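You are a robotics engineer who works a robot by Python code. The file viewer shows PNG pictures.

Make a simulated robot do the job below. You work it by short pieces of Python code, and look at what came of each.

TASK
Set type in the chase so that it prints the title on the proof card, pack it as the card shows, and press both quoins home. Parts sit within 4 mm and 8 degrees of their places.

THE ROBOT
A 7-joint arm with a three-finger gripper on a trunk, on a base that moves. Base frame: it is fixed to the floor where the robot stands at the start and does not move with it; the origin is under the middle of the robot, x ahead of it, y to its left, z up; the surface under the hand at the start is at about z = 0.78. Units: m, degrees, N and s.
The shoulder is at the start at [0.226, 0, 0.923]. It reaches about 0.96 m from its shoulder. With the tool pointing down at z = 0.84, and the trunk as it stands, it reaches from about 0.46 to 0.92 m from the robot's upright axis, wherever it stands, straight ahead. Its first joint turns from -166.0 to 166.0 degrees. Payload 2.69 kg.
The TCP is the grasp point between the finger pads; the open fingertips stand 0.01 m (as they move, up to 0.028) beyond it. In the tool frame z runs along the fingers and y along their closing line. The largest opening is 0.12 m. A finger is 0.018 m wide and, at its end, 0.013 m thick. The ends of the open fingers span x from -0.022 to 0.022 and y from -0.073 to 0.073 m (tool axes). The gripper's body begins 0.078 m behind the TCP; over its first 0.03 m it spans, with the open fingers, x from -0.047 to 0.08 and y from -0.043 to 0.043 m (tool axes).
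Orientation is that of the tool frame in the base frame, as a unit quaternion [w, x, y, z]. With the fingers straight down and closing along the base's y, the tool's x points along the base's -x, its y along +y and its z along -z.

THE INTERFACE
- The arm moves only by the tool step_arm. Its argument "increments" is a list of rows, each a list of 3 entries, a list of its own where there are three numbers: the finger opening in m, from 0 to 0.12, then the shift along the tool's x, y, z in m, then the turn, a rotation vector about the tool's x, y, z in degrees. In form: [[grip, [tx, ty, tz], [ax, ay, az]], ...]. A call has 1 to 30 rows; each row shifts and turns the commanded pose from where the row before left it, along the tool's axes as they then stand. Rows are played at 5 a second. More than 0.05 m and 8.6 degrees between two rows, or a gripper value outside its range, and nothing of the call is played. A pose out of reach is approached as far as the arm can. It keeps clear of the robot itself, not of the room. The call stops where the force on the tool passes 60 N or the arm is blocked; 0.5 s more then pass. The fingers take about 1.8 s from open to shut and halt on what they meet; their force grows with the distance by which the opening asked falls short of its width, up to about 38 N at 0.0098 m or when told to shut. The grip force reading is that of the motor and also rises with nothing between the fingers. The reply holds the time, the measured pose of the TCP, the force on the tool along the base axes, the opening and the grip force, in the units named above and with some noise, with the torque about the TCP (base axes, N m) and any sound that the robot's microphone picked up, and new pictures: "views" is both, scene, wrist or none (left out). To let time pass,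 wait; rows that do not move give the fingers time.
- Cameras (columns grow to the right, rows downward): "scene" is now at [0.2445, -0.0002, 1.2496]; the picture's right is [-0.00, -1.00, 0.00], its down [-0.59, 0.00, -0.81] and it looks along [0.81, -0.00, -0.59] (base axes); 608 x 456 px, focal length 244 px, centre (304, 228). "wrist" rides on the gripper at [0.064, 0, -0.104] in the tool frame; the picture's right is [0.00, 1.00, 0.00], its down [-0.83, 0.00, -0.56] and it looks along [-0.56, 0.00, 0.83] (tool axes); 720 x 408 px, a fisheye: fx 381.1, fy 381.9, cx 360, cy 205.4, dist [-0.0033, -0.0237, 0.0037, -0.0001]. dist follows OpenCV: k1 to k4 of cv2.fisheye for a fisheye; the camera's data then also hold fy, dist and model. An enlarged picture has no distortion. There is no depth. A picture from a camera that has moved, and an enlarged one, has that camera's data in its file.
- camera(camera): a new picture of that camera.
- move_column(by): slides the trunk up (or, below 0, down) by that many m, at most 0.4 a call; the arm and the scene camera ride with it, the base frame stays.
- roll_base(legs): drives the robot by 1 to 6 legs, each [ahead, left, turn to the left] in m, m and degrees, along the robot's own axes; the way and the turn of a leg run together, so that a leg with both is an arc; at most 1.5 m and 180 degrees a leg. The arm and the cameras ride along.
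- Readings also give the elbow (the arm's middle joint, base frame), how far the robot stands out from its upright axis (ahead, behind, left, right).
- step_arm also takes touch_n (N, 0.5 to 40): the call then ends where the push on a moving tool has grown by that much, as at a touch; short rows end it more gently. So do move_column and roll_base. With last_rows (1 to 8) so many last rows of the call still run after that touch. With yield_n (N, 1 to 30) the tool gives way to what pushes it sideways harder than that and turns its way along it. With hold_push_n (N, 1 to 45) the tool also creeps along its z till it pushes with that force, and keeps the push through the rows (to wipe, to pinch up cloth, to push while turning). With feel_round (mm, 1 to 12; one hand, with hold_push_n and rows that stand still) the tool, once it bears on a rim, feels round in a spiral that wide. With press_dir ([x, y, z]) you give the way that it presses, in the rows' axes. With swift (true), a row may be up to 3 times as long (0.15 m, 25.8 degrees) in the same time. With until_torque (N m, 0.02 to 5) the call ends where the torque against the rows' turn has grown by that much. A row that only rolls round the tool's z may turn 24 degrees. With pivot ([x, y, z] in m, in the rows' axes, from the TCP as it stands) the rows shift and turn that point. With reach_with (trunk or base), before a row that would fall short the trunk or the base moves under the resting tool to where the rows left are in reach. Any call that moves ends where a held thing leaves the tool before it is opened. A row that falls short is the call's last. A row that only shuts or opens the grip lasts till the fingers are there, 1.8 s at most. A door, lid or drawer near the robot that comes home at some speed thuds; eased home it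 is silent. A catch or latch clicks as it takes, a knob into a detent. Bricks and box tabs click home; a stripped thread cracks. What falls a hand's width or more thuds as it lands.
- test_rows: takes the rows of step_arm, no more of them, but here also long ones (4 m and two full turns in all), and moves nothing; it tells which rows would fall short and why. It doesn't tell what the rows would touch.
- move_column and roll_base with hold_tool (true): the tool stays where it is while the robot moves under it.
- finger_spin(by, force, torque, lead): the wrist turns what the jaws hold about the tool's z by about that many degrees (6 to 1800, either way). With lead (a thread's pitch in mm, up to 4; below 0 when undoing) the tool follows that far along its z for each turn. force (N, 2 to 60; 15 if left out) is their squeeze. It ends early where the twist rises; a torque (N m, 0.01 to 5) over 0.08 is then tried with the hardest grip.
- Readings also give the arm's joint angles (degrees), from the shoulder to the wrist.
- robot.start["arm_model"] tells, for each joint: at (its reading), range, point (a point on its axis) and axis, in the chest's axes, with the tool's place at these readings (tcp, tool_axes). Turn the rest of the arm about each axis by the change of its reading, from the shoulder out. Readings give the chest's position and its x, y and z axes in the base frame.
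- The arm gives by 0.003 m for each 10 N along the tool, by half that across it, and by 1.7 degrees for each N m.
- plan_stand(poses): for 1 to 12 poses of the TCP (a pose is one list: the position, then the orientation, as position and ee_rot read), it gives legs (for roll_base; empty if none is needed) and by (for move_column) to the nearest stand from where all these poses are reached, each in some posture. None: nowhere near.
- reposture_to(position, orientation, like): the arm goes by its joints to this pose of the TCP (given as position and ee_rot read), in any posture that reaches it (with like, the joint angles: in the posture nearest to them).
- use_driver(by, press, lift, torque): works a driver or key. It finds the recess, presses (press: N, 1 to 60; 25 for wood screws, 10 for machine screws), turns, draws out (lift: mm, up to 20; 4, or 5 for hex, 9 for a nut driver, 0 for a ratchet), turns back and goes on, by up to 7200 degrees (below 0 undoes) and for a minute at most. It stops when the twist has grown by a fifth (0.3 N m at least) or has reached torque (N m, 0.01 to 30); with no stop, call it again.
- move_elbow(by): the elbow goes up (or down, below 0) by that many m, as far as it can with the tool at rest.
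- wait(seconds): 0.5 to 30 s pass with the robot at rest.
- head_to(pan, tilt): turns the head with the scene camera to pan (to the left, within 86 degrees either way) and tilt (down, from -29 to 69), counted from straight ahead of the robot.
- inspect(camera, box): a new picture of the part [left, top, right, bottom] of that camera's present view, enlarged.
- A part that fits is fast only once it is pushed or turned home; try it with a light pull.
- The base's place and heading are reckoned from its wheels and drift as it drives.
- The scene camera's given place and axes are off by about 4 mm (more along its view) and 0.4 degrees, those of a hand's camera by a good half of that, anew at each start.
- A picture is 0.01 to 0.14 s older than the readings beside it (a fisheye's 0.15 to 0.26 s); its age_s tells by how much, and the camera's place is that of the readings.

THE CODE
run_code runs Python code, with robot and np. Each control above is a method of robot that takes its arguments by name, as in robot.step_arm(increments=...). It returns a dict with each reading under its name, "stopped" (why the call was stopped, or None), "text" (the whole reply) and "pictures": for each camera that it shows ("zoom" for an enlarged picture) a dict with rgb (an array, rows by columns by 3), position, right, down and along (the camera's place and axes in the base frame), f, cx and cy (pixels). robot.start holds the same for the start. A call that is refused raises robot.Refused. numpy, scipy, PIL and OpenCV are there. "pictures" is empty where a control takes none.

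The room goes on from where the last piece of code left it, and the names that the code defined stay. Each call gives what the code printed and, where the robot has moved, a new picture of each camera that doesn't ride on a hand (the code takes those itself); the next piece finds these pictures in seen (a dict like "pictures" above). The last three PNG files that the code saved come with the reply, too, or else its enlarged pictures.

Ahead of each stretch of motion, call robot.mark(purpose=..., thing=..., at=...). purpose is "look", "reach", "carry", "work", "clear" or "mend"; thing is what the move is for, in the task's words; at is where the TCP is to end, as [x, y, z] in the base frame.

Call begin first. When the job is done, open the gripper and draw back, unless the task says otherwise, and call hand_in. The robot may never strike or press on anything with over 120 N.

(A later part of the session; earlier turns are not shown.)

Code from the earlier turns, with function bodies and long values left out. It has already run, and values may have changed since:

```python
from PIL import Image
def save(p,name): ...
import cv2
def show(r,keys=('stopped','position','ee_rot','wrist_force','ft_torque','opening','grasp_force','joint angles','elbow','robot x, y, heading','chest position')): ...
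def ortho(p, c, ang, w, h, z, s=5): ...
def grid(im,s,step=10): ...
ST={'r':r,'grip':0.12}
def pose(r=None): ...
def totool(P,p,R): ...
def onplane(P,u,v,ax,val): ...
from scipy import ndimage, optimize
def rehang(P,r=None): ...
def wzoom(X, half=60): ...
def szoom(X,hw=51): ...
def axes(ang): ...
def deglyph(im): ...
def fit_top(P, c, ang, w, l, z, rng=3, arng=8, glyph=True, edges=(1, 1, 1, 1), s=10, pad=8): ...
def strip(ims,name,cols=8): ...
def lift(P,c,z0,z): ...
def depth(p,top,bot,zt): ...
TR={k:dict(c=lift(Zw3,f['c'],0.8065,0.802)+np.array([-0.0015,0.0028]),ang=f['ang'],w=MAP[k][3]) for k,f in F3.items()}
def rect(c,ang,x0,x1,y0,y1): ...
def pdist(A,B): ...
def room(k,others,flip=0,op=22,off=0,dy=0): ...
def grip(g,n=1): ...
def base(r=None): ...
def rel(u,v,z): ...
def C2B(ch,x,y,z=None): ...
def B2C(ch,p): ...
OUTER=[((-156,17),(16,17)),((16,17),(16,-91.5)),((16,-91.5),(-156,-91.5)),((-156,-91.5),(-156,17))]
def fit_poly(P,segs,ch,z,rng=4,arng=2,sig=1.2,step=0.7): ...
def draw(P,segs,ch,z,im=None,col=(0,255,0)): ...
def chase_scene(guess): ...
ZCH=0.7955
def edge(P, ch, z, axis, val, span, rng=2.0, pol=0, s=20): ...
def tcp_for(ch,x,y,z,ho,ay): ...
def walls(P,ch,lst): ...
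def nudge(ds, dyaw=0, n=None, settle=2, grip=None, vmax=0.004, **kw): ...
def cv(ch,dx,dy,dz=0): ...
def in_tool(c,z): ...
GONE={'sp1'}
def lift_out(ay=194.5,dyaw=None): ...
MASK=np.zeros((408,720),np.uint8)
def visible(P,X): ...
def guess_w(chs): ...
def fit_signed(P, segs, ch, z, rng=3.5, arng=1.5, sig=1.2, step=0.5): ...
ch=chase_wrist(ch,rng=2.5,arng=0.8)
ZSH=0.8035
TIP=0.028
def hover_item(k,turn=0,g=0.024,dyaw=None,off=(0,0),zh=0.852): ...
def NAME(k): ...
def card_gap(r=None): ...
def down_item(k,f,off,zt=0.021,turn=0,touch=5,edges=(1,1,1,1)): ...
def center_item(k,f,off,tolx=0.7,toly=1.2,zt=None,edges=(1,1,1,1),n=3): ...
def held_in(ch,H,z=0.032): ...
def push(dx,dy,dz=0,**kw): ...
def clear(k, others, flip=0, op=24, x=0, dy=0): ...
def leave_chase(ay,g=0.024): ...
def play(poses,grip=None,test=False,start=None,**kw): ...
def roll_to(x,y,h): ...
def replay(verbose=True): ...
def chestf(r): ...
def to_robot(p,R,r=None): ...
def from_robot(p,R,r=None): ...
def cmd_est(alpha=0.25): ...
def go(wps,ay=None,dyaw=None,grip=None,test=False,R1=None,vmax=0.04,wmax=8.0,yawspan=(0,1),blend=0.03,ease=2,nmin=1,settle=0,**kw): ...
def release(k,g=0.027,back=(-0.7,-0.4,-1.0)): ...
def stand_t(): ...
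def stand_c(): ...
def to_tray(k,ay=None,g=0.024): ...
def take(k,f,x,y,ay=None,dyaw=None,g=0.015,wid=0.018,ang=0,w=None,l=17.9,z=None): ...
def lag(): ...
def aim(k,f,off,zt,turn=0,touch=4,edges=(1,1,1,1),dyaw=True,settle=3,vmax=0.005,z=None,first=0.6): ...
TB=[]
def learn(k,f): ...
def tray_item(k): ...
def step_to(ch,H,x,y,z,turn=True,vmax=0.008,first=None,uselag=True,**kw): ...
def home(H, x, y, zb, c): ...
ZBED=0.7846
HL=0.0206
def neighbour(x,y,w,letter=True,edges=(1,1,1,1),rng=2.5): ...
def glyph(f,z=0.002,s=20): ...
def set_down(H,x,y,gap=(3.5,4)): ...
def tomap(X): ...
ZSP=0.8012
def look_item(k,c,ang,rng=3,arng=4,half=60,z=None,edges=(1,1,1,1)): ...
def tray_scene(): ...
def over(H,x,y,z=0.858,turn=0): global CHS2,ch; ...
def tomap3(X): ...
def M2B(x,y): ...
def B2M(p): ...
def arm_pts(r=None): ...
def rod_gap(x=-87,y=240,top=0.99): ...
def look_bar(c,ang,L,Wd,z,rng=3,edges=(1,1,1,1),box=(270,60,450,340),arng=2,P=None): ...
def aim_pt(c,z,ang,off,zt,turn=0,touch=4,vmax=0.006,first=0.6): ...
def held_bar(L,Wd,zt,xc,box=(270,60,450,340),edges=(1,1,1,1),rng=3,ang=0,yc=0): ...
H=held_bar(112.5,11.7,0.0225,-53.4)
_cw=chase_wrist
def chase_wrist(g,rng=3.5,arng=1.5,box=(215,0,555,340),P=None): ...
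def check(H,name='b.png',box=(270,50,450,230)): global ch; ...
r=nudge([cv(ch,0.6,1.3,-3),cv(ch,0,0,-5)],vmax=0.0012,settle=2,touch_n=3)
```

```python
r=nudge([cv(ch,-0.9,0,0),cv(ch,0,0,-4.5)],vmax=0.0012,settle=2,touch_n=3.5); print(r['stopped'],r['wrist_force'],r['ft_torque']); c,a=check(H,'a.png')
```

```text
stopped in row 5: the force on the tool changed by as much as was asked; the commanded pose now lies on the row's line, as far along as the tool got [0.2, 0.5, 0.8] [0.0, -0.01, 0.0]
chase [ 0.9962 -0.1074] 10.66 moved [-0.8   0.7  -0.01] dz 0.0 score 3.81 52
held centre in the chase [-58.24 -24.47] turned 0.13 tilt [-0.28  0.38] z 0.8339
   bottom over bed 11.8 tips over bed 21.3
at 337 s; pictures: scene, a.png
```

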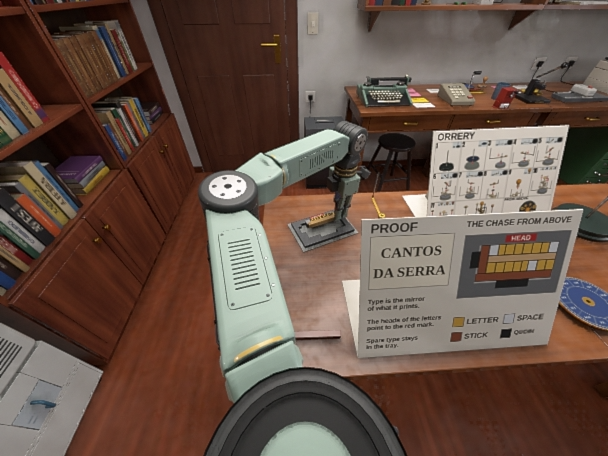

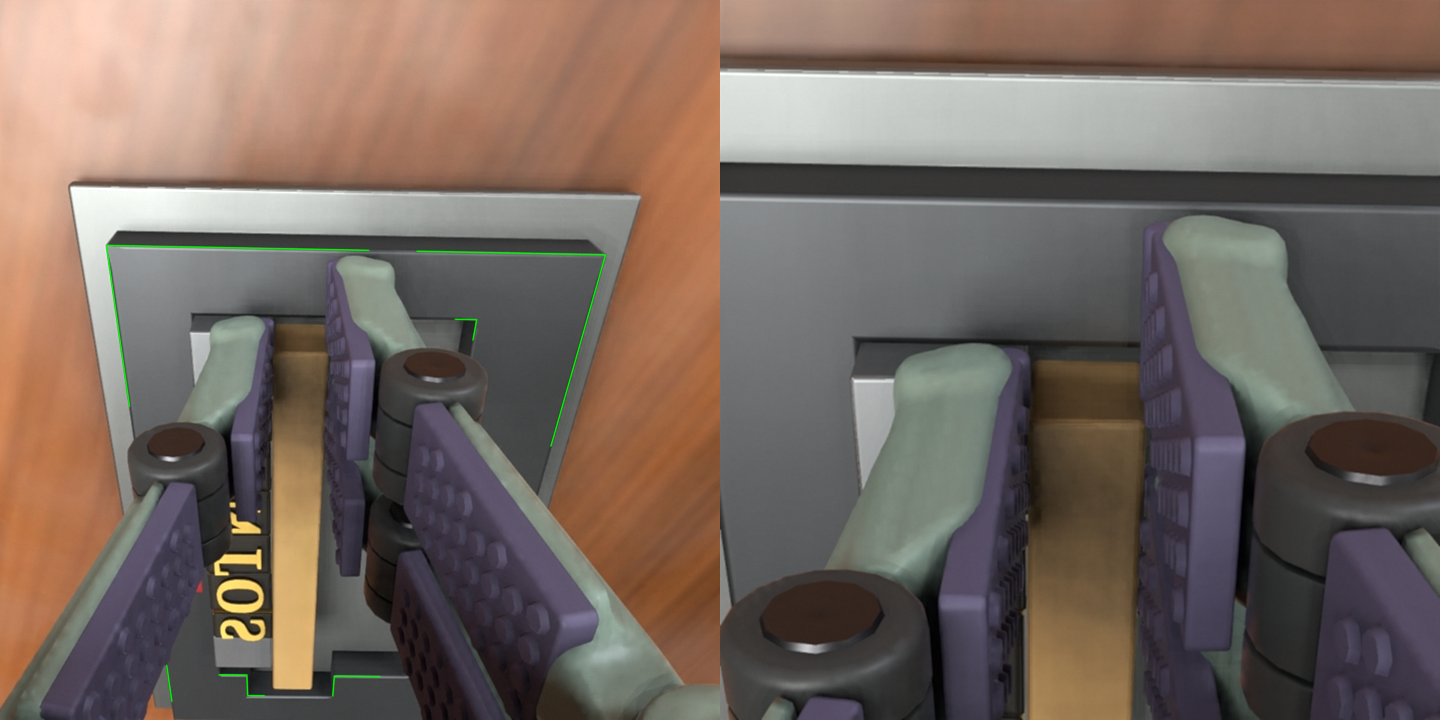

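```python
r=nudge(cv(ch,0,-0.2,0.5),n=1,settle=0)
robot.mark(purpose='clear',thing='tan strip in the chase',at=list(rel(0.66,-0.14,1.115)))
r=grip(0.0155,3); show(r,('wrist_force','opening'))
Z=rehang(robot.inspect(camera='wrist',box=[215,0,555,340])['pictures']['zoom']); save(Z,'a.png'); Pq=szoom(C2B(CHS2,-65.,-25.,0.80)); Image.fromarray(np.asarray(Pq['rgb']).astype(np.uint8)[90:370,100:520]).resize((1050,700),Image.BICUBIC).save('b.png')
```

```text
wrist_force: [-0.9, -0.2, 0.5] | opening: 0.0151
at 339 s; pictures: scene, a.png, b.png
```

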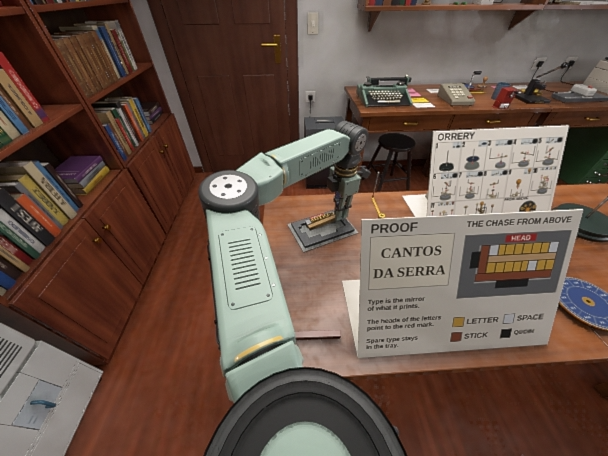

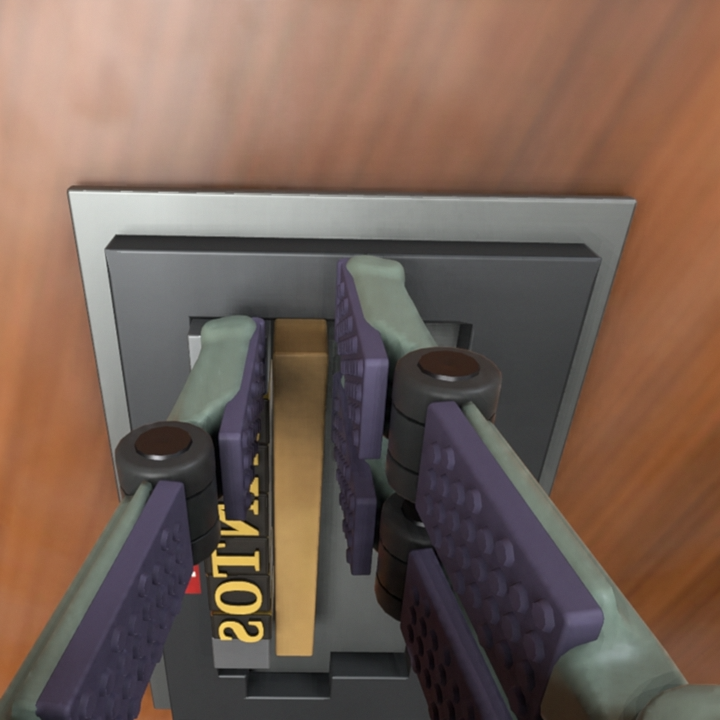

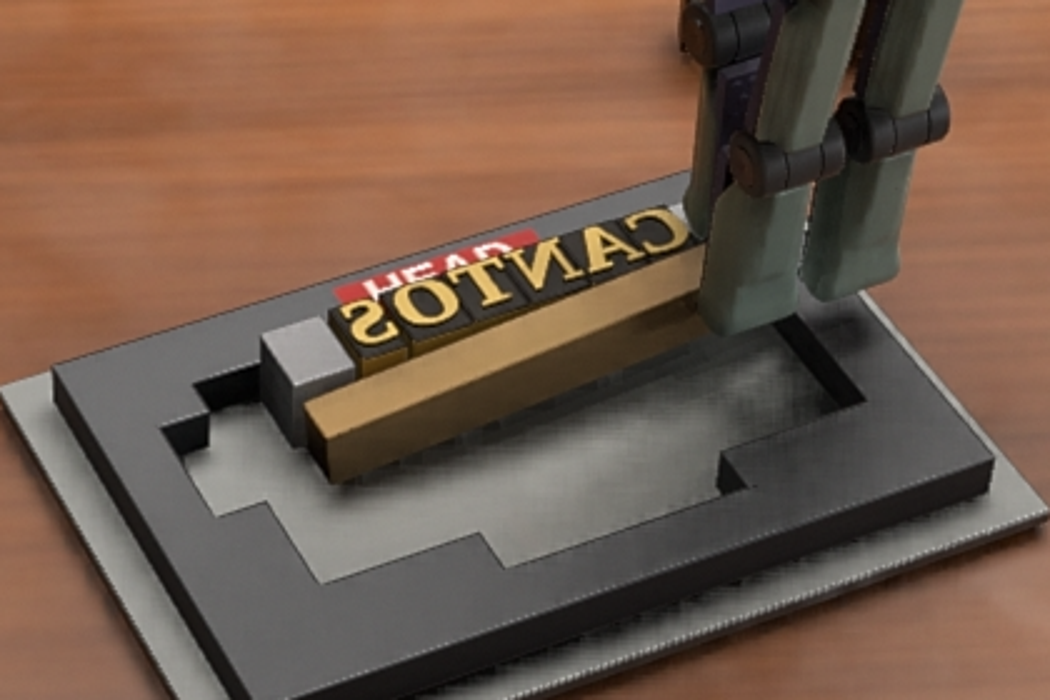

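```python
robot.mark(purpose='mend',thing='tan strip, one end caught on the rim',at=list(pose()[0]+cv(ch,-2,0,0)/1000))
r=grip(0.0098,1); show(r,('wrist_force','opening','grasp_force'))
r=nudge(cv(ch,-2.2,0.2,0.2),vmax=0.0012,settle=3); print(r['wrist_force'])
Z=rehang(robot.inspect(camera='wrist',box=[300,90,420,210])['pictures']['zoom']); save(Z,'a.png')
```

```text
wrist_force: [0.5, -0.4, 0.2] | opening: 0.0118 | grasp_force: 5.5
[0.2, -0.3, -0.6]
at 340 s; pictures: scene, a.png
```

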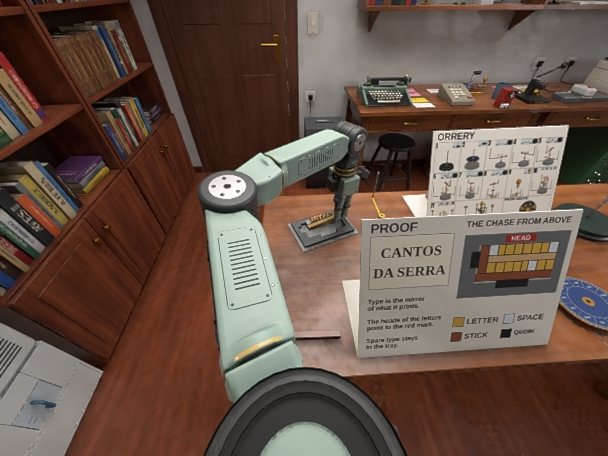

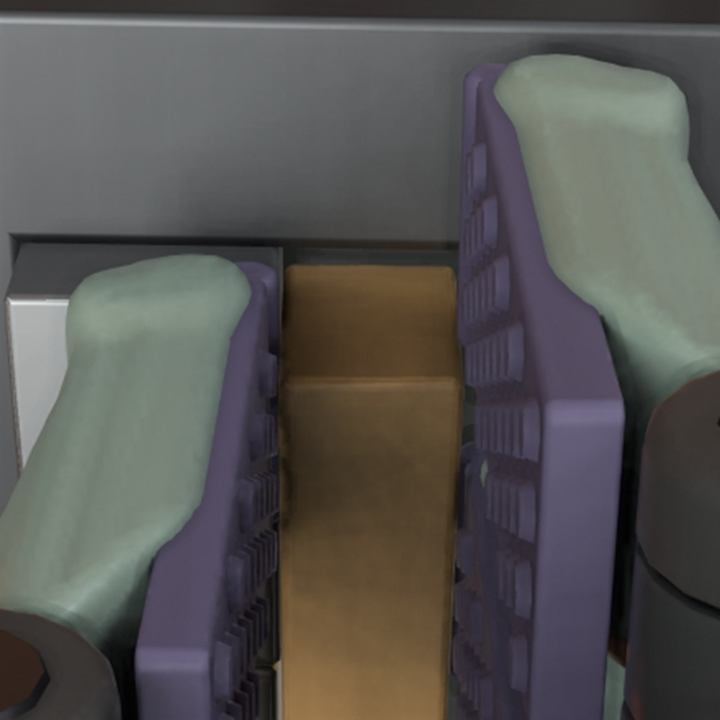

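```python
robot.mark(purpose='clear',thing='tan strip in the chase',at=list(rel(0.66,-0.14,1.115)))
r=grip(0.0155,3); show(r,('wrist_force','opening'))
Z=rehang(robot.inspect(camera='wrist',box=[215,0,555,340])['pictures']['zoom']); save(Z,'a.png'); Pq=szoom(C2B(CHS2,-65.,-25.,0.80)); Image.fromarray(np.asarray(Pq['rgb']).astype(np.uint8)[90:370,100:520]).resize((1050,700),Image.BICUBIC).save('b.png')
```

```text
wrist_force: [-0.4, -1.1, 0.6] | opening: 0.0157
at 341 s; pictures: scene, a.png, b.png
```

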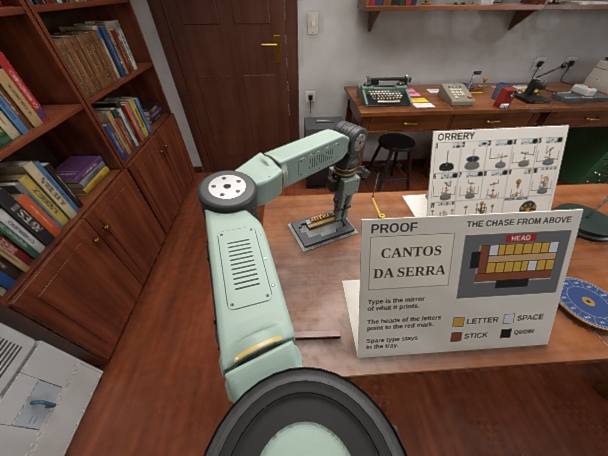

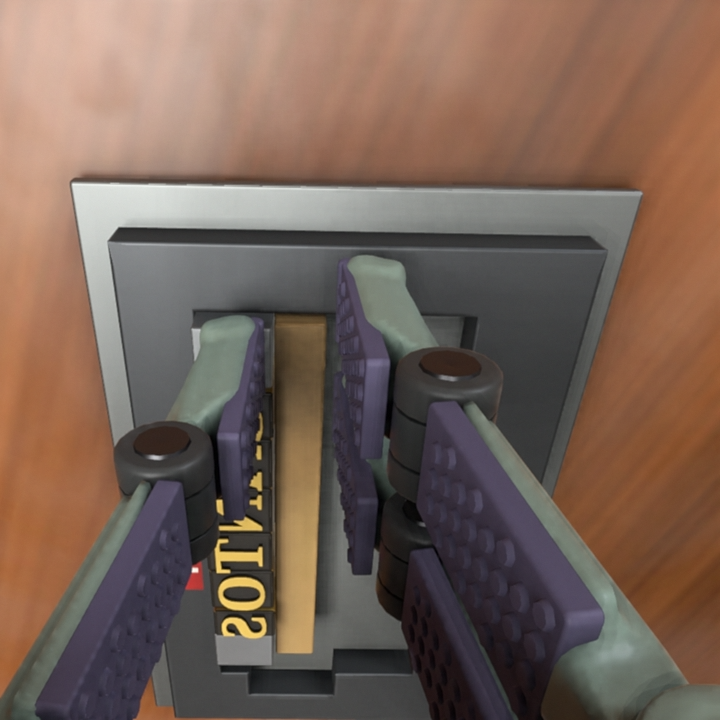

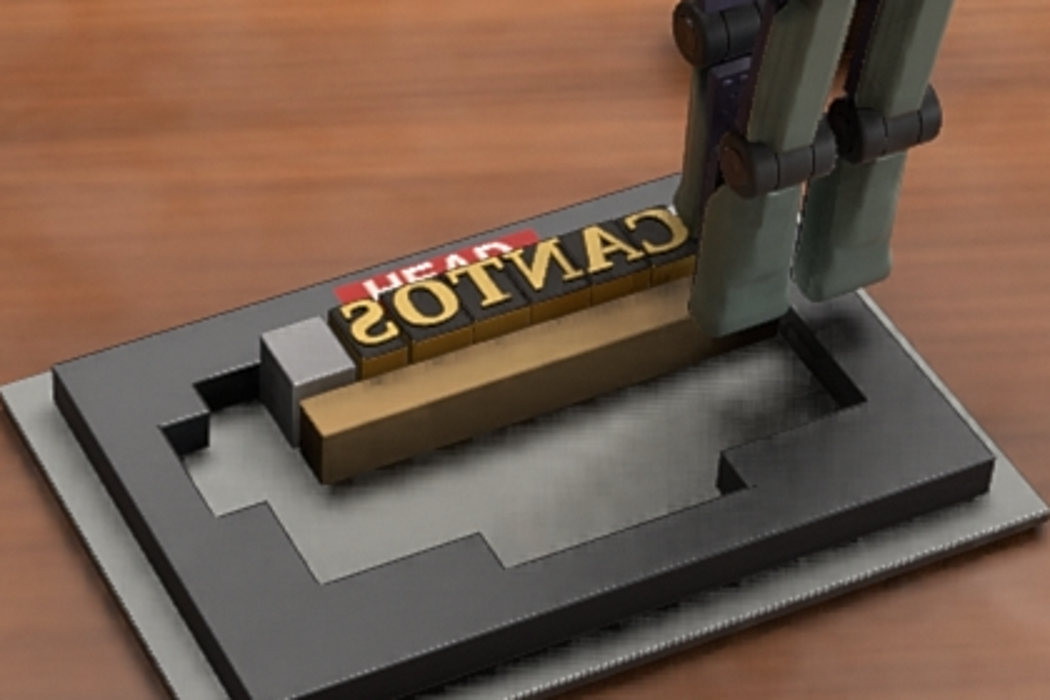

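```python
MASK[:]=0
for poly in ([(296,130),(340,126),(340,248),(312,264),(268,360),(186,360),(248,235),(248,192),(282,182)],[(382,93),(424,93),(444,145),(479,152),(482,185),(564,326),(614,336),(614,408),(428,408),(402,284),(380,240)],[(332,105),(390,105),(390,184),(332,184)],[(0,346),(720,346),(720,408),(0,408)]):
    cv2.fillPoly(MASK,[np.int32(poly)],1)
left=[j for j in TR if j not in GONE]
for k in ('D','A1','A2'):
    for x in (-3,0,2,4,6): print(k,x,clear(k,left,x=x,op=23))
to_tray('D',g=0.024); f=hover_item('D',off=(3,0),g=0.024,zh=0.843); learn('D',f)
```

```text
D -3 [(1.8, 'B', 'R2'), (17.1, 'A', 'R2')]
D 0 [(1.8, 'B', 'R2'), (14.3, 'A', 'R2')]
D 2 [(1.8, 'B', 'R2'), (12.5, 'A', 'R2')]
D 4 [(1.8, 'B', 'R2'), (10.6, 'A', 'R2')]
D 6 [(1.8, 'B', 'R2'), (8.8, 'A', 'R2')]
A1 -3 [(0.6, 'B', 'G'), (1.9, 'A', 'H')]
A1 0 [(0.9, 'B', 'G'), (1.9, 'A', 'H')]
A1 2 [(1.1, 'A', 'G'), (1.1, 'B', 'G')]
A1 4 [(0.5, 'A', 'G'), (1.3, 'B', 'G')]
A1 6 [(0.5, 'A', 'G'), (1.4, 'B', 'G')]
A2 -3 [(-2.0, 'thumb', 'M'), (23.5, 'thumb', 'R1')]
A2 0 [(-2.1, 'thumb', 'M'), (25.9, 'thumb', 'R1')]
A2 2 [(-2.1, 'thumb', 'M'), (27.5, 'thumb', 'R1')]
A2 4 [(-2.1, 'thumb', 'M'), (29.1, 'thumb', 'R1')]
A2 6 [(-2.1, 'thumb', 'M'), (30.7, 'thumb', 'R1')]
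stopped: None | position: [0.7969, -0.0909, 1.1135] | joint angles: [-34.8, 114.9, 63.9, 91.6, 62.4, 112.3, 108.5]
stopped: None | robot x, y, heading: [0.0038, -0.6146, -11.3]
tray match 0.74 shift [-64.7989  -8.0376] turn -4.25
stopped: None | position: [0.4227, -0.9769, 0.843] | wrist_force: [1.0, 0.5, -0.4] | opening: 0.0238 | joint angles: [-17.9, 105.1, 89.2, 128.3, 78.0, 81.4, 69.6]
D in tool [ 6.78  3.67 39.47] yaw off -1.59 size 14.23 17.84 score 11.9
map error [-3.1  1.5]
at 356 s; pictures: scene, c.png, b.png, a.png
```

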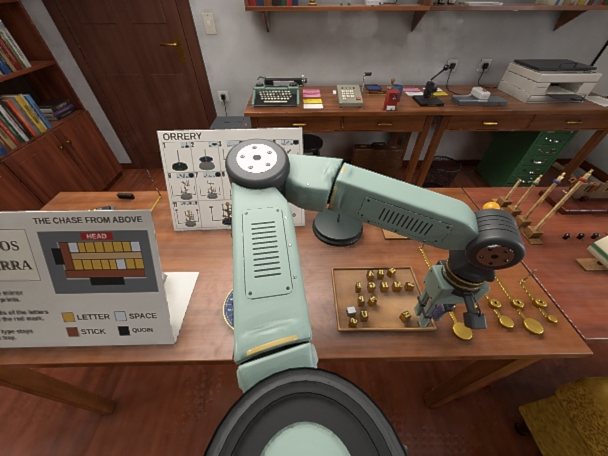

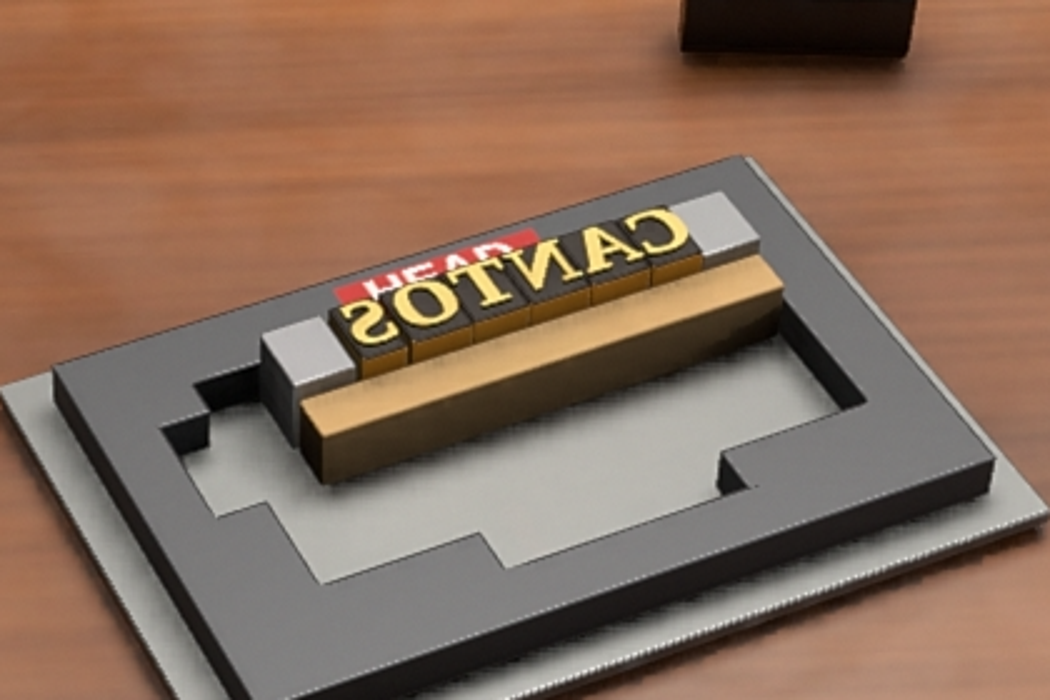

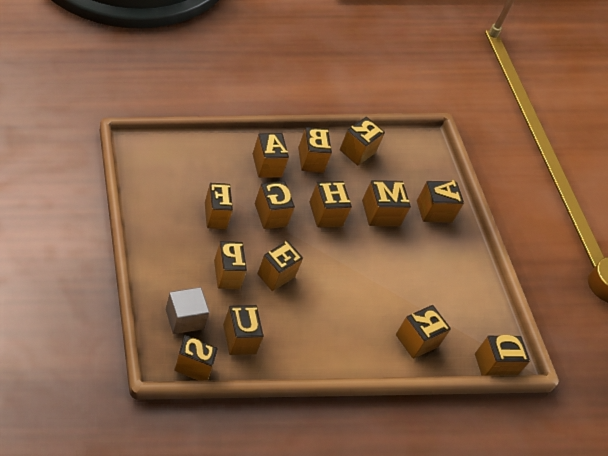

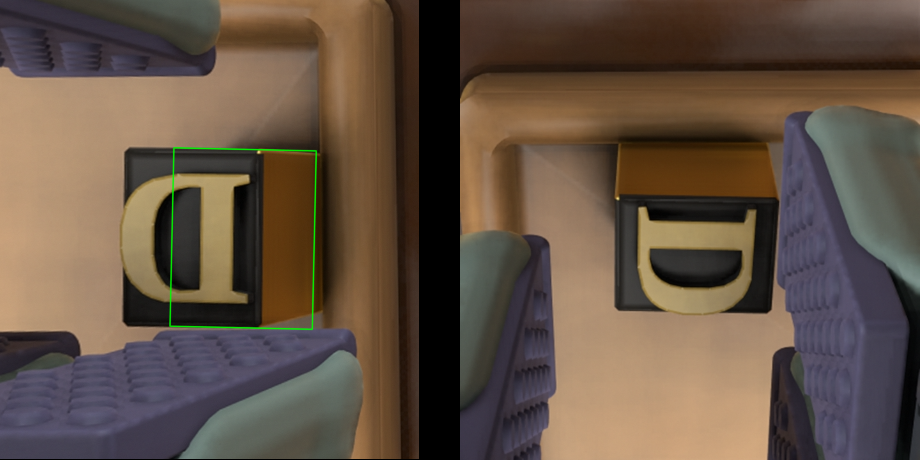

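```python
_fit_top=fit_top
def fit_top(P,c,ang,w,l,z,rng=3,arng=8,glyph=True,edges=(1,1,1,1),s=10,pad=8):
    if not glyph: return _fit_top(P,c,ang,w,l,z,rng,arng,glyph,edges,s,pad)
    W,Hh=w+2*pad,l+2*pad; im=ortho(P,c,ang,W,Hh,z,s); L=np.log(im[...,0].astype(float)+25)*40
    gx=ndimage.gaussian_filter(L,1.5,order=(0,1)); gy=-ndimage.gaussian_filter(L,1.5,order=(1,0)); f=lambda g: np.sqrt(np.clip(g,0,9))
    t=np.linspace(-0.46,0.46,30); o=np.ones_like(t); G4=(f(gy),f(gx),f(-gy),f(-gx))
    def sc(dx,dy,a,w=w,l=l):
        ca,sa=np.cos(np.radians(a)),np.sin(np.radians(a)); tot=0
        for e,G,(X,Y) in zip(edges,G4,((t*w,o*l/2),(o*w/2,t*l),(t*w,-o*l/2),(-o*w/2,t*l))):
            if e: tot+=e*ndimage.map_coordinates(G,[(Hh/2-(dy+sa*X+ca*Y))*s,(W/2+dx+ca*X-sa*Y)*s],order=1).mean()
        return tot*1.7
    best=max(((sc(dx,dy,a),dx,dy,a) for a in np.arange(-arng,arng+.1,1.5) for dx in np.arange(-rng,rng+.1,0.3) for dy in np.arange(-rng,rng+.1,0.3)))
    x0=np.array([*best[1:],w,l]); ww=lambda x:(x[3] if edges[1] and edges[3] else w, x[4] if edges[0] and edges[2] else l)
    res=optimize.minimize(lambda x:-sc(*x[:3],*ww(x))+0.3*((x[3]-w)**2+(x[4]-l)**2),x0,method='Nelder-Mead',options=dict(initial_simplex=np.vstack([x0,x0+np.diag([.2,.2,1,.2,.2])]),xatol=0.005,fatol=1e-4))
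    dx,dy,a=res.x[:3]; w2,l2=ww(res.x); rt,up=axes(ang); c2=np.array(c[:2])+(dx*rt+dy*up)/1000; ca,sa=np.cos(np.radians(a)),np.sin(np.radians(a))
    pts=np.array([[(W/2+dx+ca*X-sa*Y)*s,(Hh/2-(dy+sa*X+ca*Y))*s] for X,Y in ((-w2/2,l2/2),(w2/2,l2/2),(w2/2,-l2/2),(-w2/2,-l2/2))])
    im=im.copy(); cv2.polylines(im,[np.int32(pts*16)],True,(0,255,0),1,cv2.LINE_AA,4)
    return dict(c=c2,ang=ang+a,w=w2,l=l2,score=-res.fun,im=im,d=(dx,dy,a))
TB.pop(); ST['tb']=np.mean(TB[-4:],axis=0)
f=look_item('D',*tray_item('D'),rng=5); learn('D',f); strip([f['im']],'a.png')
```

```text
D in tool [ 1.75  3.55 39.49] yaw off -0.86 size 13.96 17.86 score 17.3
map error [1.8 0.4]
at 356 s; pictures: a.png
```

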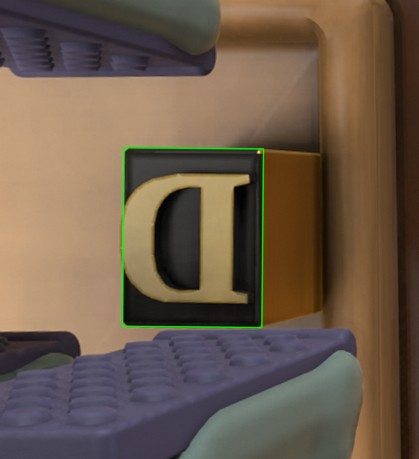

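```python
def pick(k,f,off,zt=0.0232,tolx=2.2,z=None,two=False,turn=0):
    z=z or (ZSP if k[:2]=='sp' else ZSH)
    if two:
        f=aim(k,f,off,0.0315+(ZSH-z),z=z,turn=turn); e=in_tool(f['c'],z)
        if abs(e[0]-off[0])>tolx+0.6 or abs(e[1]-off[1])>1.5: f=aim(k,f,off,0.0315+(ZSH-z),z=z,turn=turn,vmax=0.002)
    f=aim(k,f,off,zt,z=z,touch=3,turn=turn); e=in_tool(f['c'],z)
    ok=abs(e[0]-off[0])<tolx and abs(e[1])<2.3 and -1.6<e[2]-zt*1000<1.1 and not ST['r']['stopped']
    if not ok and not ST['r']['stopped']:
        f=aim(k,f,off,zt,z=z,touch=3,vmax=0.002,turn=turn); e=in_tool(f['c'],z)
        ok=abs(e[0]-off[0])<tolx and abs(e[1])<2.3 and -2<e[2]-zt*1000<1.2 and not ST['r']['stopped']
    return f,ok
f,ok=pick('D',f,(3.5,0.5))
if ok:
    H=take('D',f,-7,-39)
    if H and H.get('ok'): c,a=over(H,-7-4,-39-4,z=0.856)
```

```text
asked [-1.7  3.  16.3] lag [ 1.3  1.3 -0. ] None [-1.0, 0.7, 0.5]
D in tool [ 3.06 -0.17 23.39] yaw off 0.18 size 13.9 17.89 score 17.4
wrist_force: [-0.4, -0.8, 0.1] | opening: 0.018 | grasp_force: 10.5
stopped: None | position: [0.6232, -0.8807, 1.114] | opening: 0.018 | grasp_force: 11.3 | joint angles: [-35.7, 119.4, 68.3, 90.4, 58.5, 108.6, 2.3]
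held D at [ 3.17 -0.04] turned 0.69 size 13.89 18.13 score 15.7 zt 23.4
stopped: None | opening: 0.018 | robot x, y, heading: [0.1706, 0.2248, -11.2]
scene chase [ 0.998  -0.1155] 10.24 4.33
stopped: None | position: [0.9521, -0.1074, 0.8566] | wrist_force: [-0.8, 0.0, -0.7] | joint angles: [-19.3, 98.5, 92.4, 69.3, 81.1, 91.0, 19.2]
chase [ 0.9963 -0.1128] 10.58 moved [0.67 0.45 0.16] dz 0.4 score 3.76 73
held centre in the chase [-10.37 -42.6 ] turned -0.24 tilt [-0.26  0.22] z 0.8566
at 372 s; pictures: scene, c.png, b.png, a.png
```

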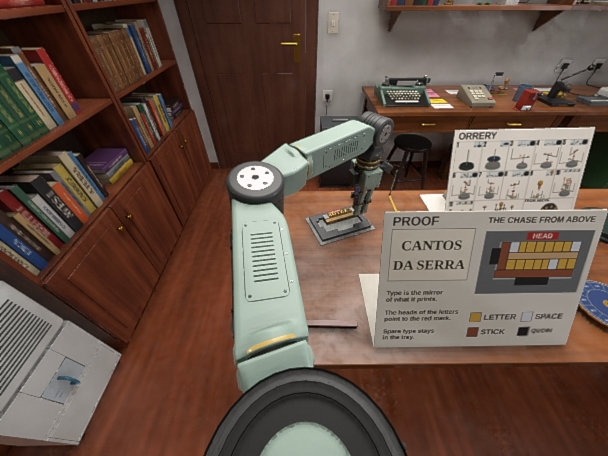

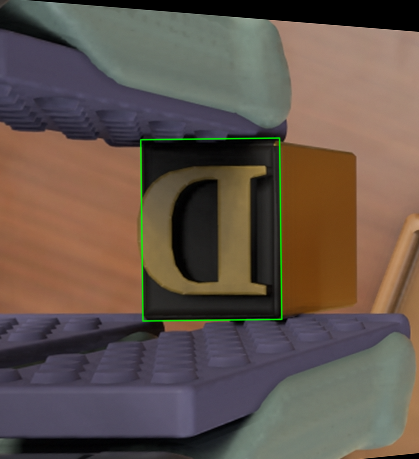

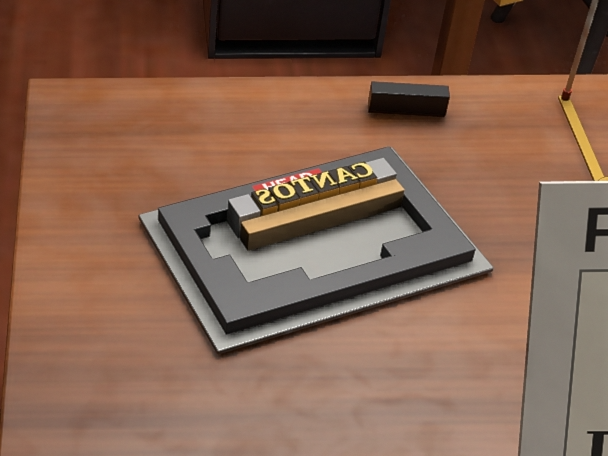

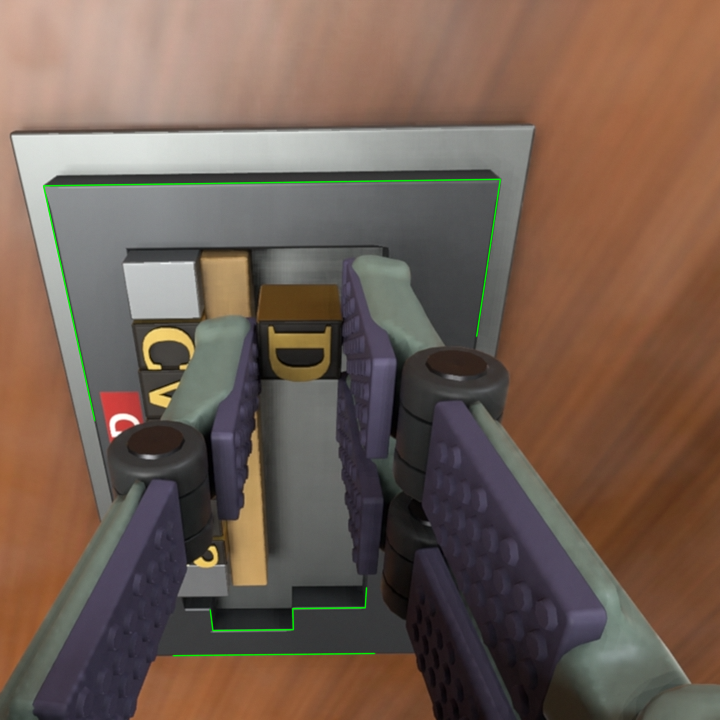

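```python
H['dang']=0.0
def set_slide(H,x,y,tips=0.0226,gap=(3,3)):
    zz=ZBED+TIP+tips
    step_to(ch,H,x-gap[0],y-gap[1],zz+0.0008,touch_n=3); c,a=check(H,'c.png')
    if c[0]<x+0.3 and c[1]<y+0.5 and not ST['r']['stopped']:
        home(H,x-0.4,y-0.3,zz,c); c,a=check(H,'a.png')
    return c
c=set_slide(H,-7,-39)
```

```text
lag [-0.9  0.7 -0.4] stopped None | force right, head, up [-0.8  0.9 -0.4]
chase [ 0.9955 -0.113 ] 10.55 moved [ 0.25 -1.09 -0.1 ] dz -0.8 score 3.68 81
held centre in the chase [-10.25 -42.34] turned 0.0 tilt [-0.26  0.22] z 0.8373
   bottom over bed 9.5 tips over bed 25.5
force right, head, up [-1.  -0.3 -0.6]
chase [ 0.9968 -0.1125] 10.42 moved [-0.15  1.22 -0.06] dz -1.2 score 4.01 61
held centre in the chase [ -8.03 -39.17] turned 0.13 tilt [-0.35  0.29] z 0.8307
   bottom over bed 3.3 tips over bed 19.3
at 375 s; pictures: scene, c.png, a.png
```

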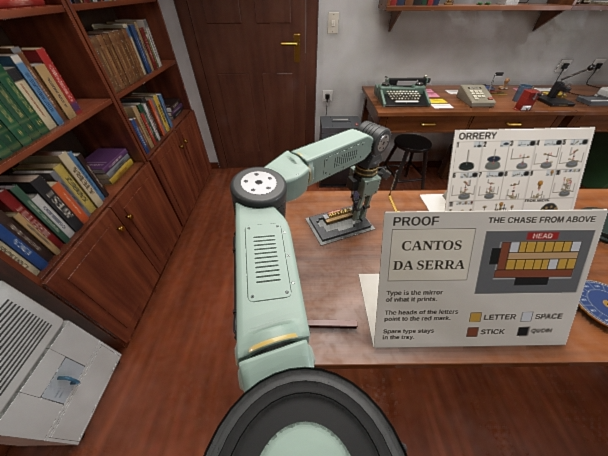

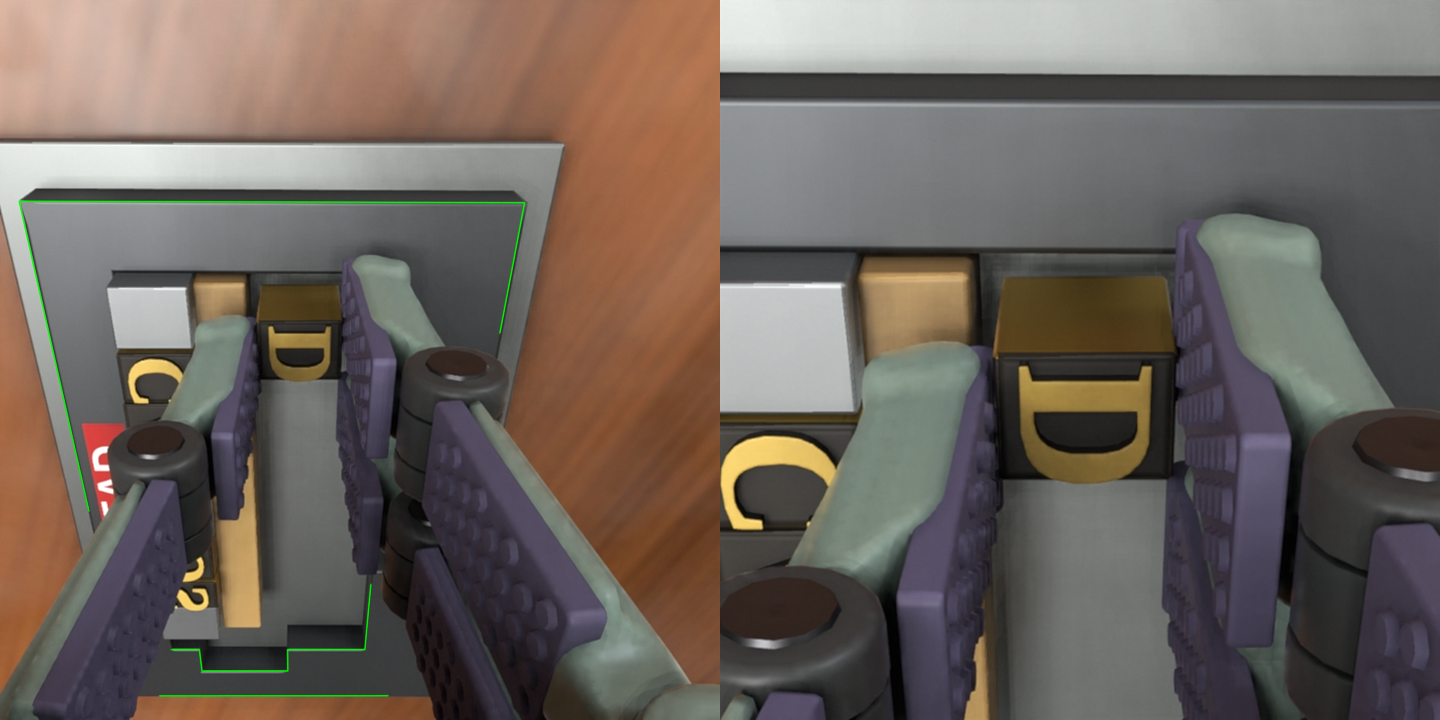

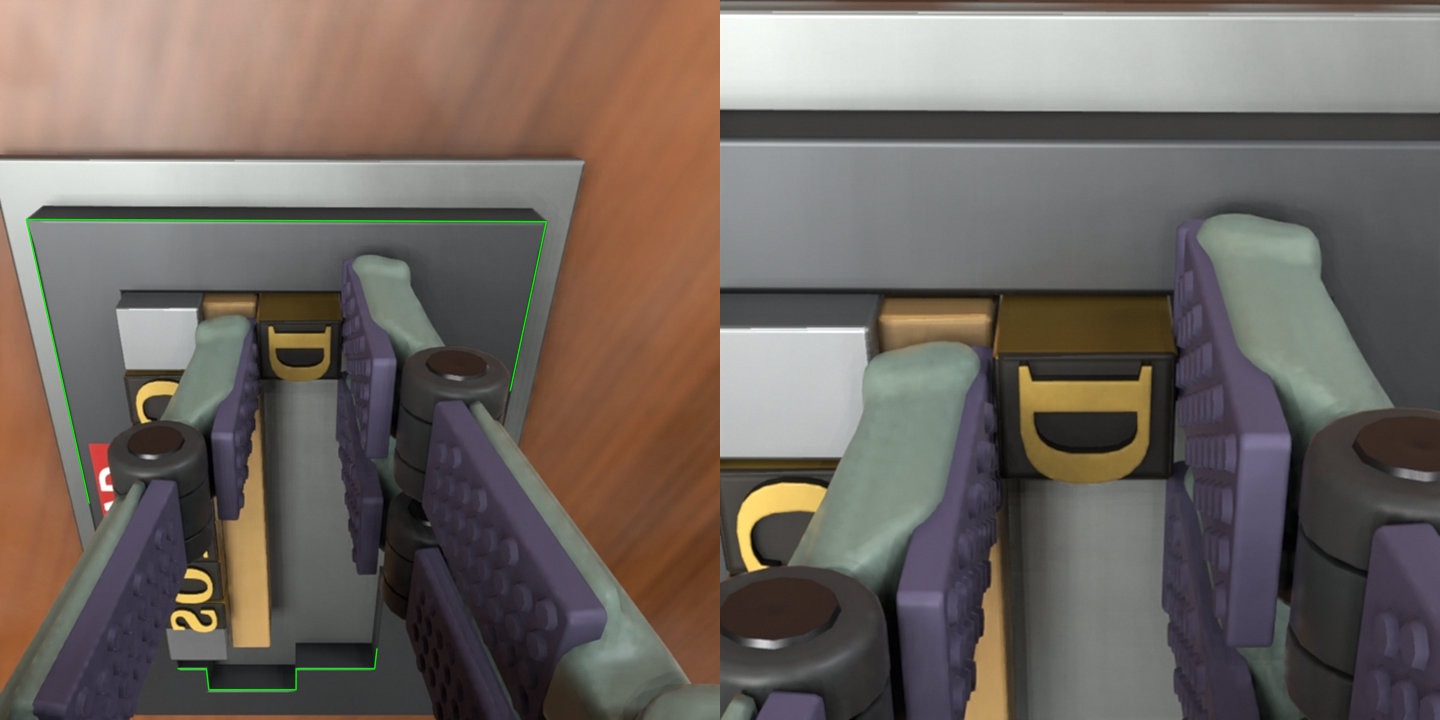

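```python
def release2(k,g=0.0205,back=None):
    if back is not None: nudge(cv(ch,*back),n=1,settle=0)
    robot.mark(purpose='clear',thing=NAME(k)+' in the chase',at=list(rel(0.66,-0.14,1.115)))
    r=grip(g,2); show(r,('wrist_force','opening'))
release2('D')
to_tray('A1',g=0.0205); f=hover_item('A1',off=(2.5,0),g=0.0235,zh=0.842); learn('A1',f)
```

```text
wrist_force: [-1.0, -0.4, 0.7] | opening: 0.0205
stopped: None | position: [0.7889, -0.0387, 1.1152] | joint angles: [-36.6, 118.2, 66.9, 91.3, 59.5, 109.6, 21.3]
stopped: None | robot x, y, heading: [0.022, -0.5752, -9.7]
tray match 0.7 shift [-72.7826 -11.976 ] turn -4.5
stopped: None | position: [0.5567, -0.9035, 0.8426] | wrist_force: [0.6, -0.1, 0.1] | opening: 0.0236 | joint angles: [-26.9, 104.1, 91.0, 118.1, 78.2, 82.7, -1.5]
A1 in tool [ 2.43  1.13 39.08] yaw off -1.23 size 14.92 17.94 score 18.5
map error [0.3 0.1]
at 388 s; pictures: scene, c.png, b.png, a.png
```

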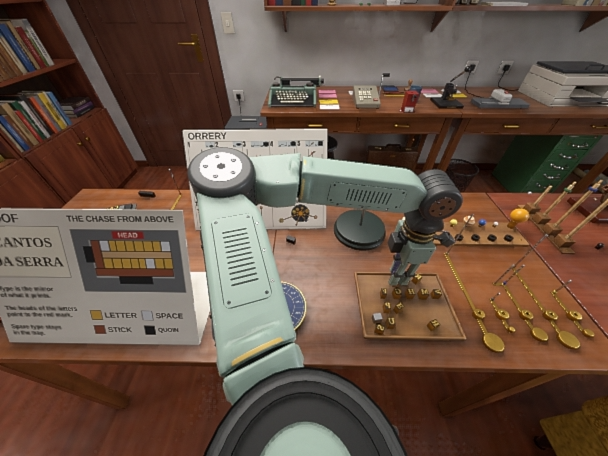

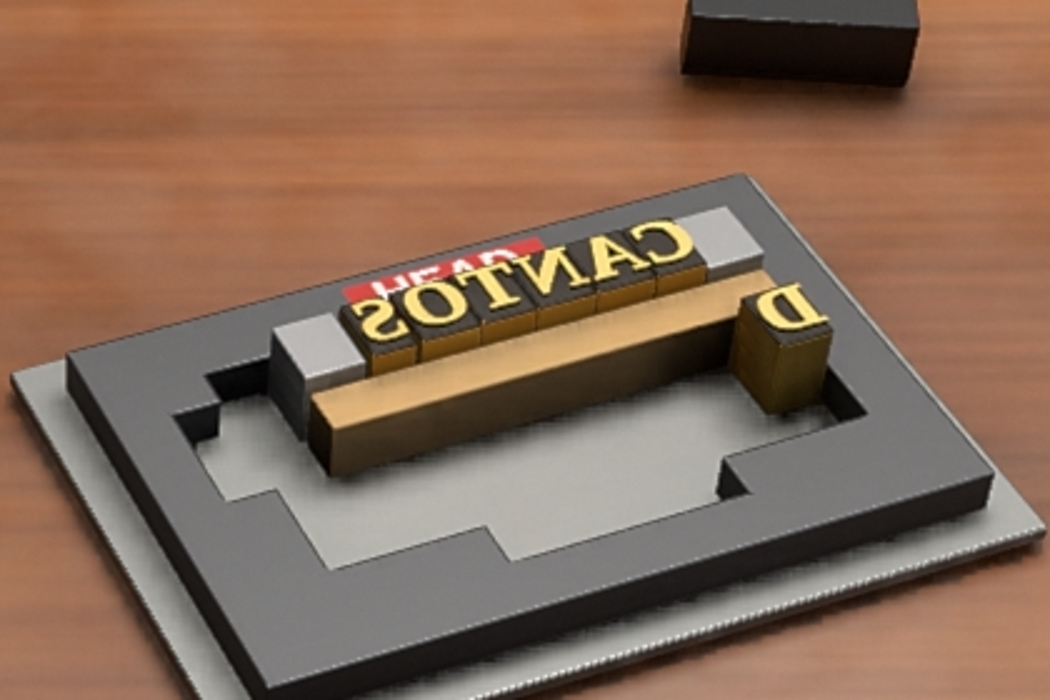

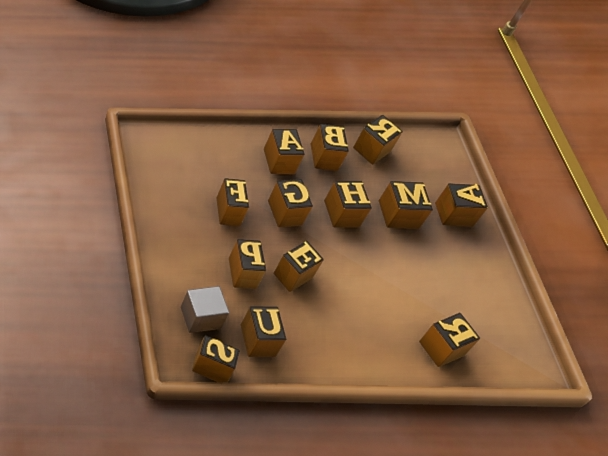

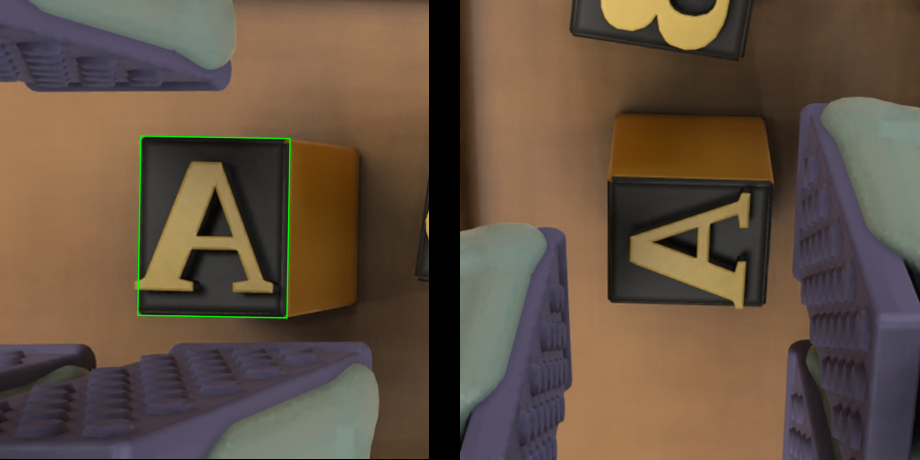

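```python
def row_view(P=None,name='c.png'):
    P=P or ST['after']; g=fit_poly(P,OUTER,CHS2,ZCH,rng=2,arng=0.75,step=0.7)
    Image.fromarray(grid(ortho(P,C2B(g,-70.,-35.),g['ang'],170,100,ZCH+0.0105,7),7,10)).save(name); return g
g_=row_view(name='b.png')
f,ok=pick('A1',f,(2.5,0.6),two=True); print(ok)
```

```text
asked [-0.1  0.5  7.6] lag [0.2 0.9 0.4] None [-0.9, -0.1, 0.3]
A1 in tool [ 2.34  0.02 32.09] yaw off 0.15 size 15.0 18.08 score 19.2
asked [-0.2 -0.6  8.9] lag [0.1 0.5 0.4] None [-0.8, 0.2, -0.3]
A1 in tool [ 1.72  1.15 23.19] yaw off 0.15 size 14.9 17.99 score 19.4
True
at 391 s; pictures: scene, b.png, a.png
```

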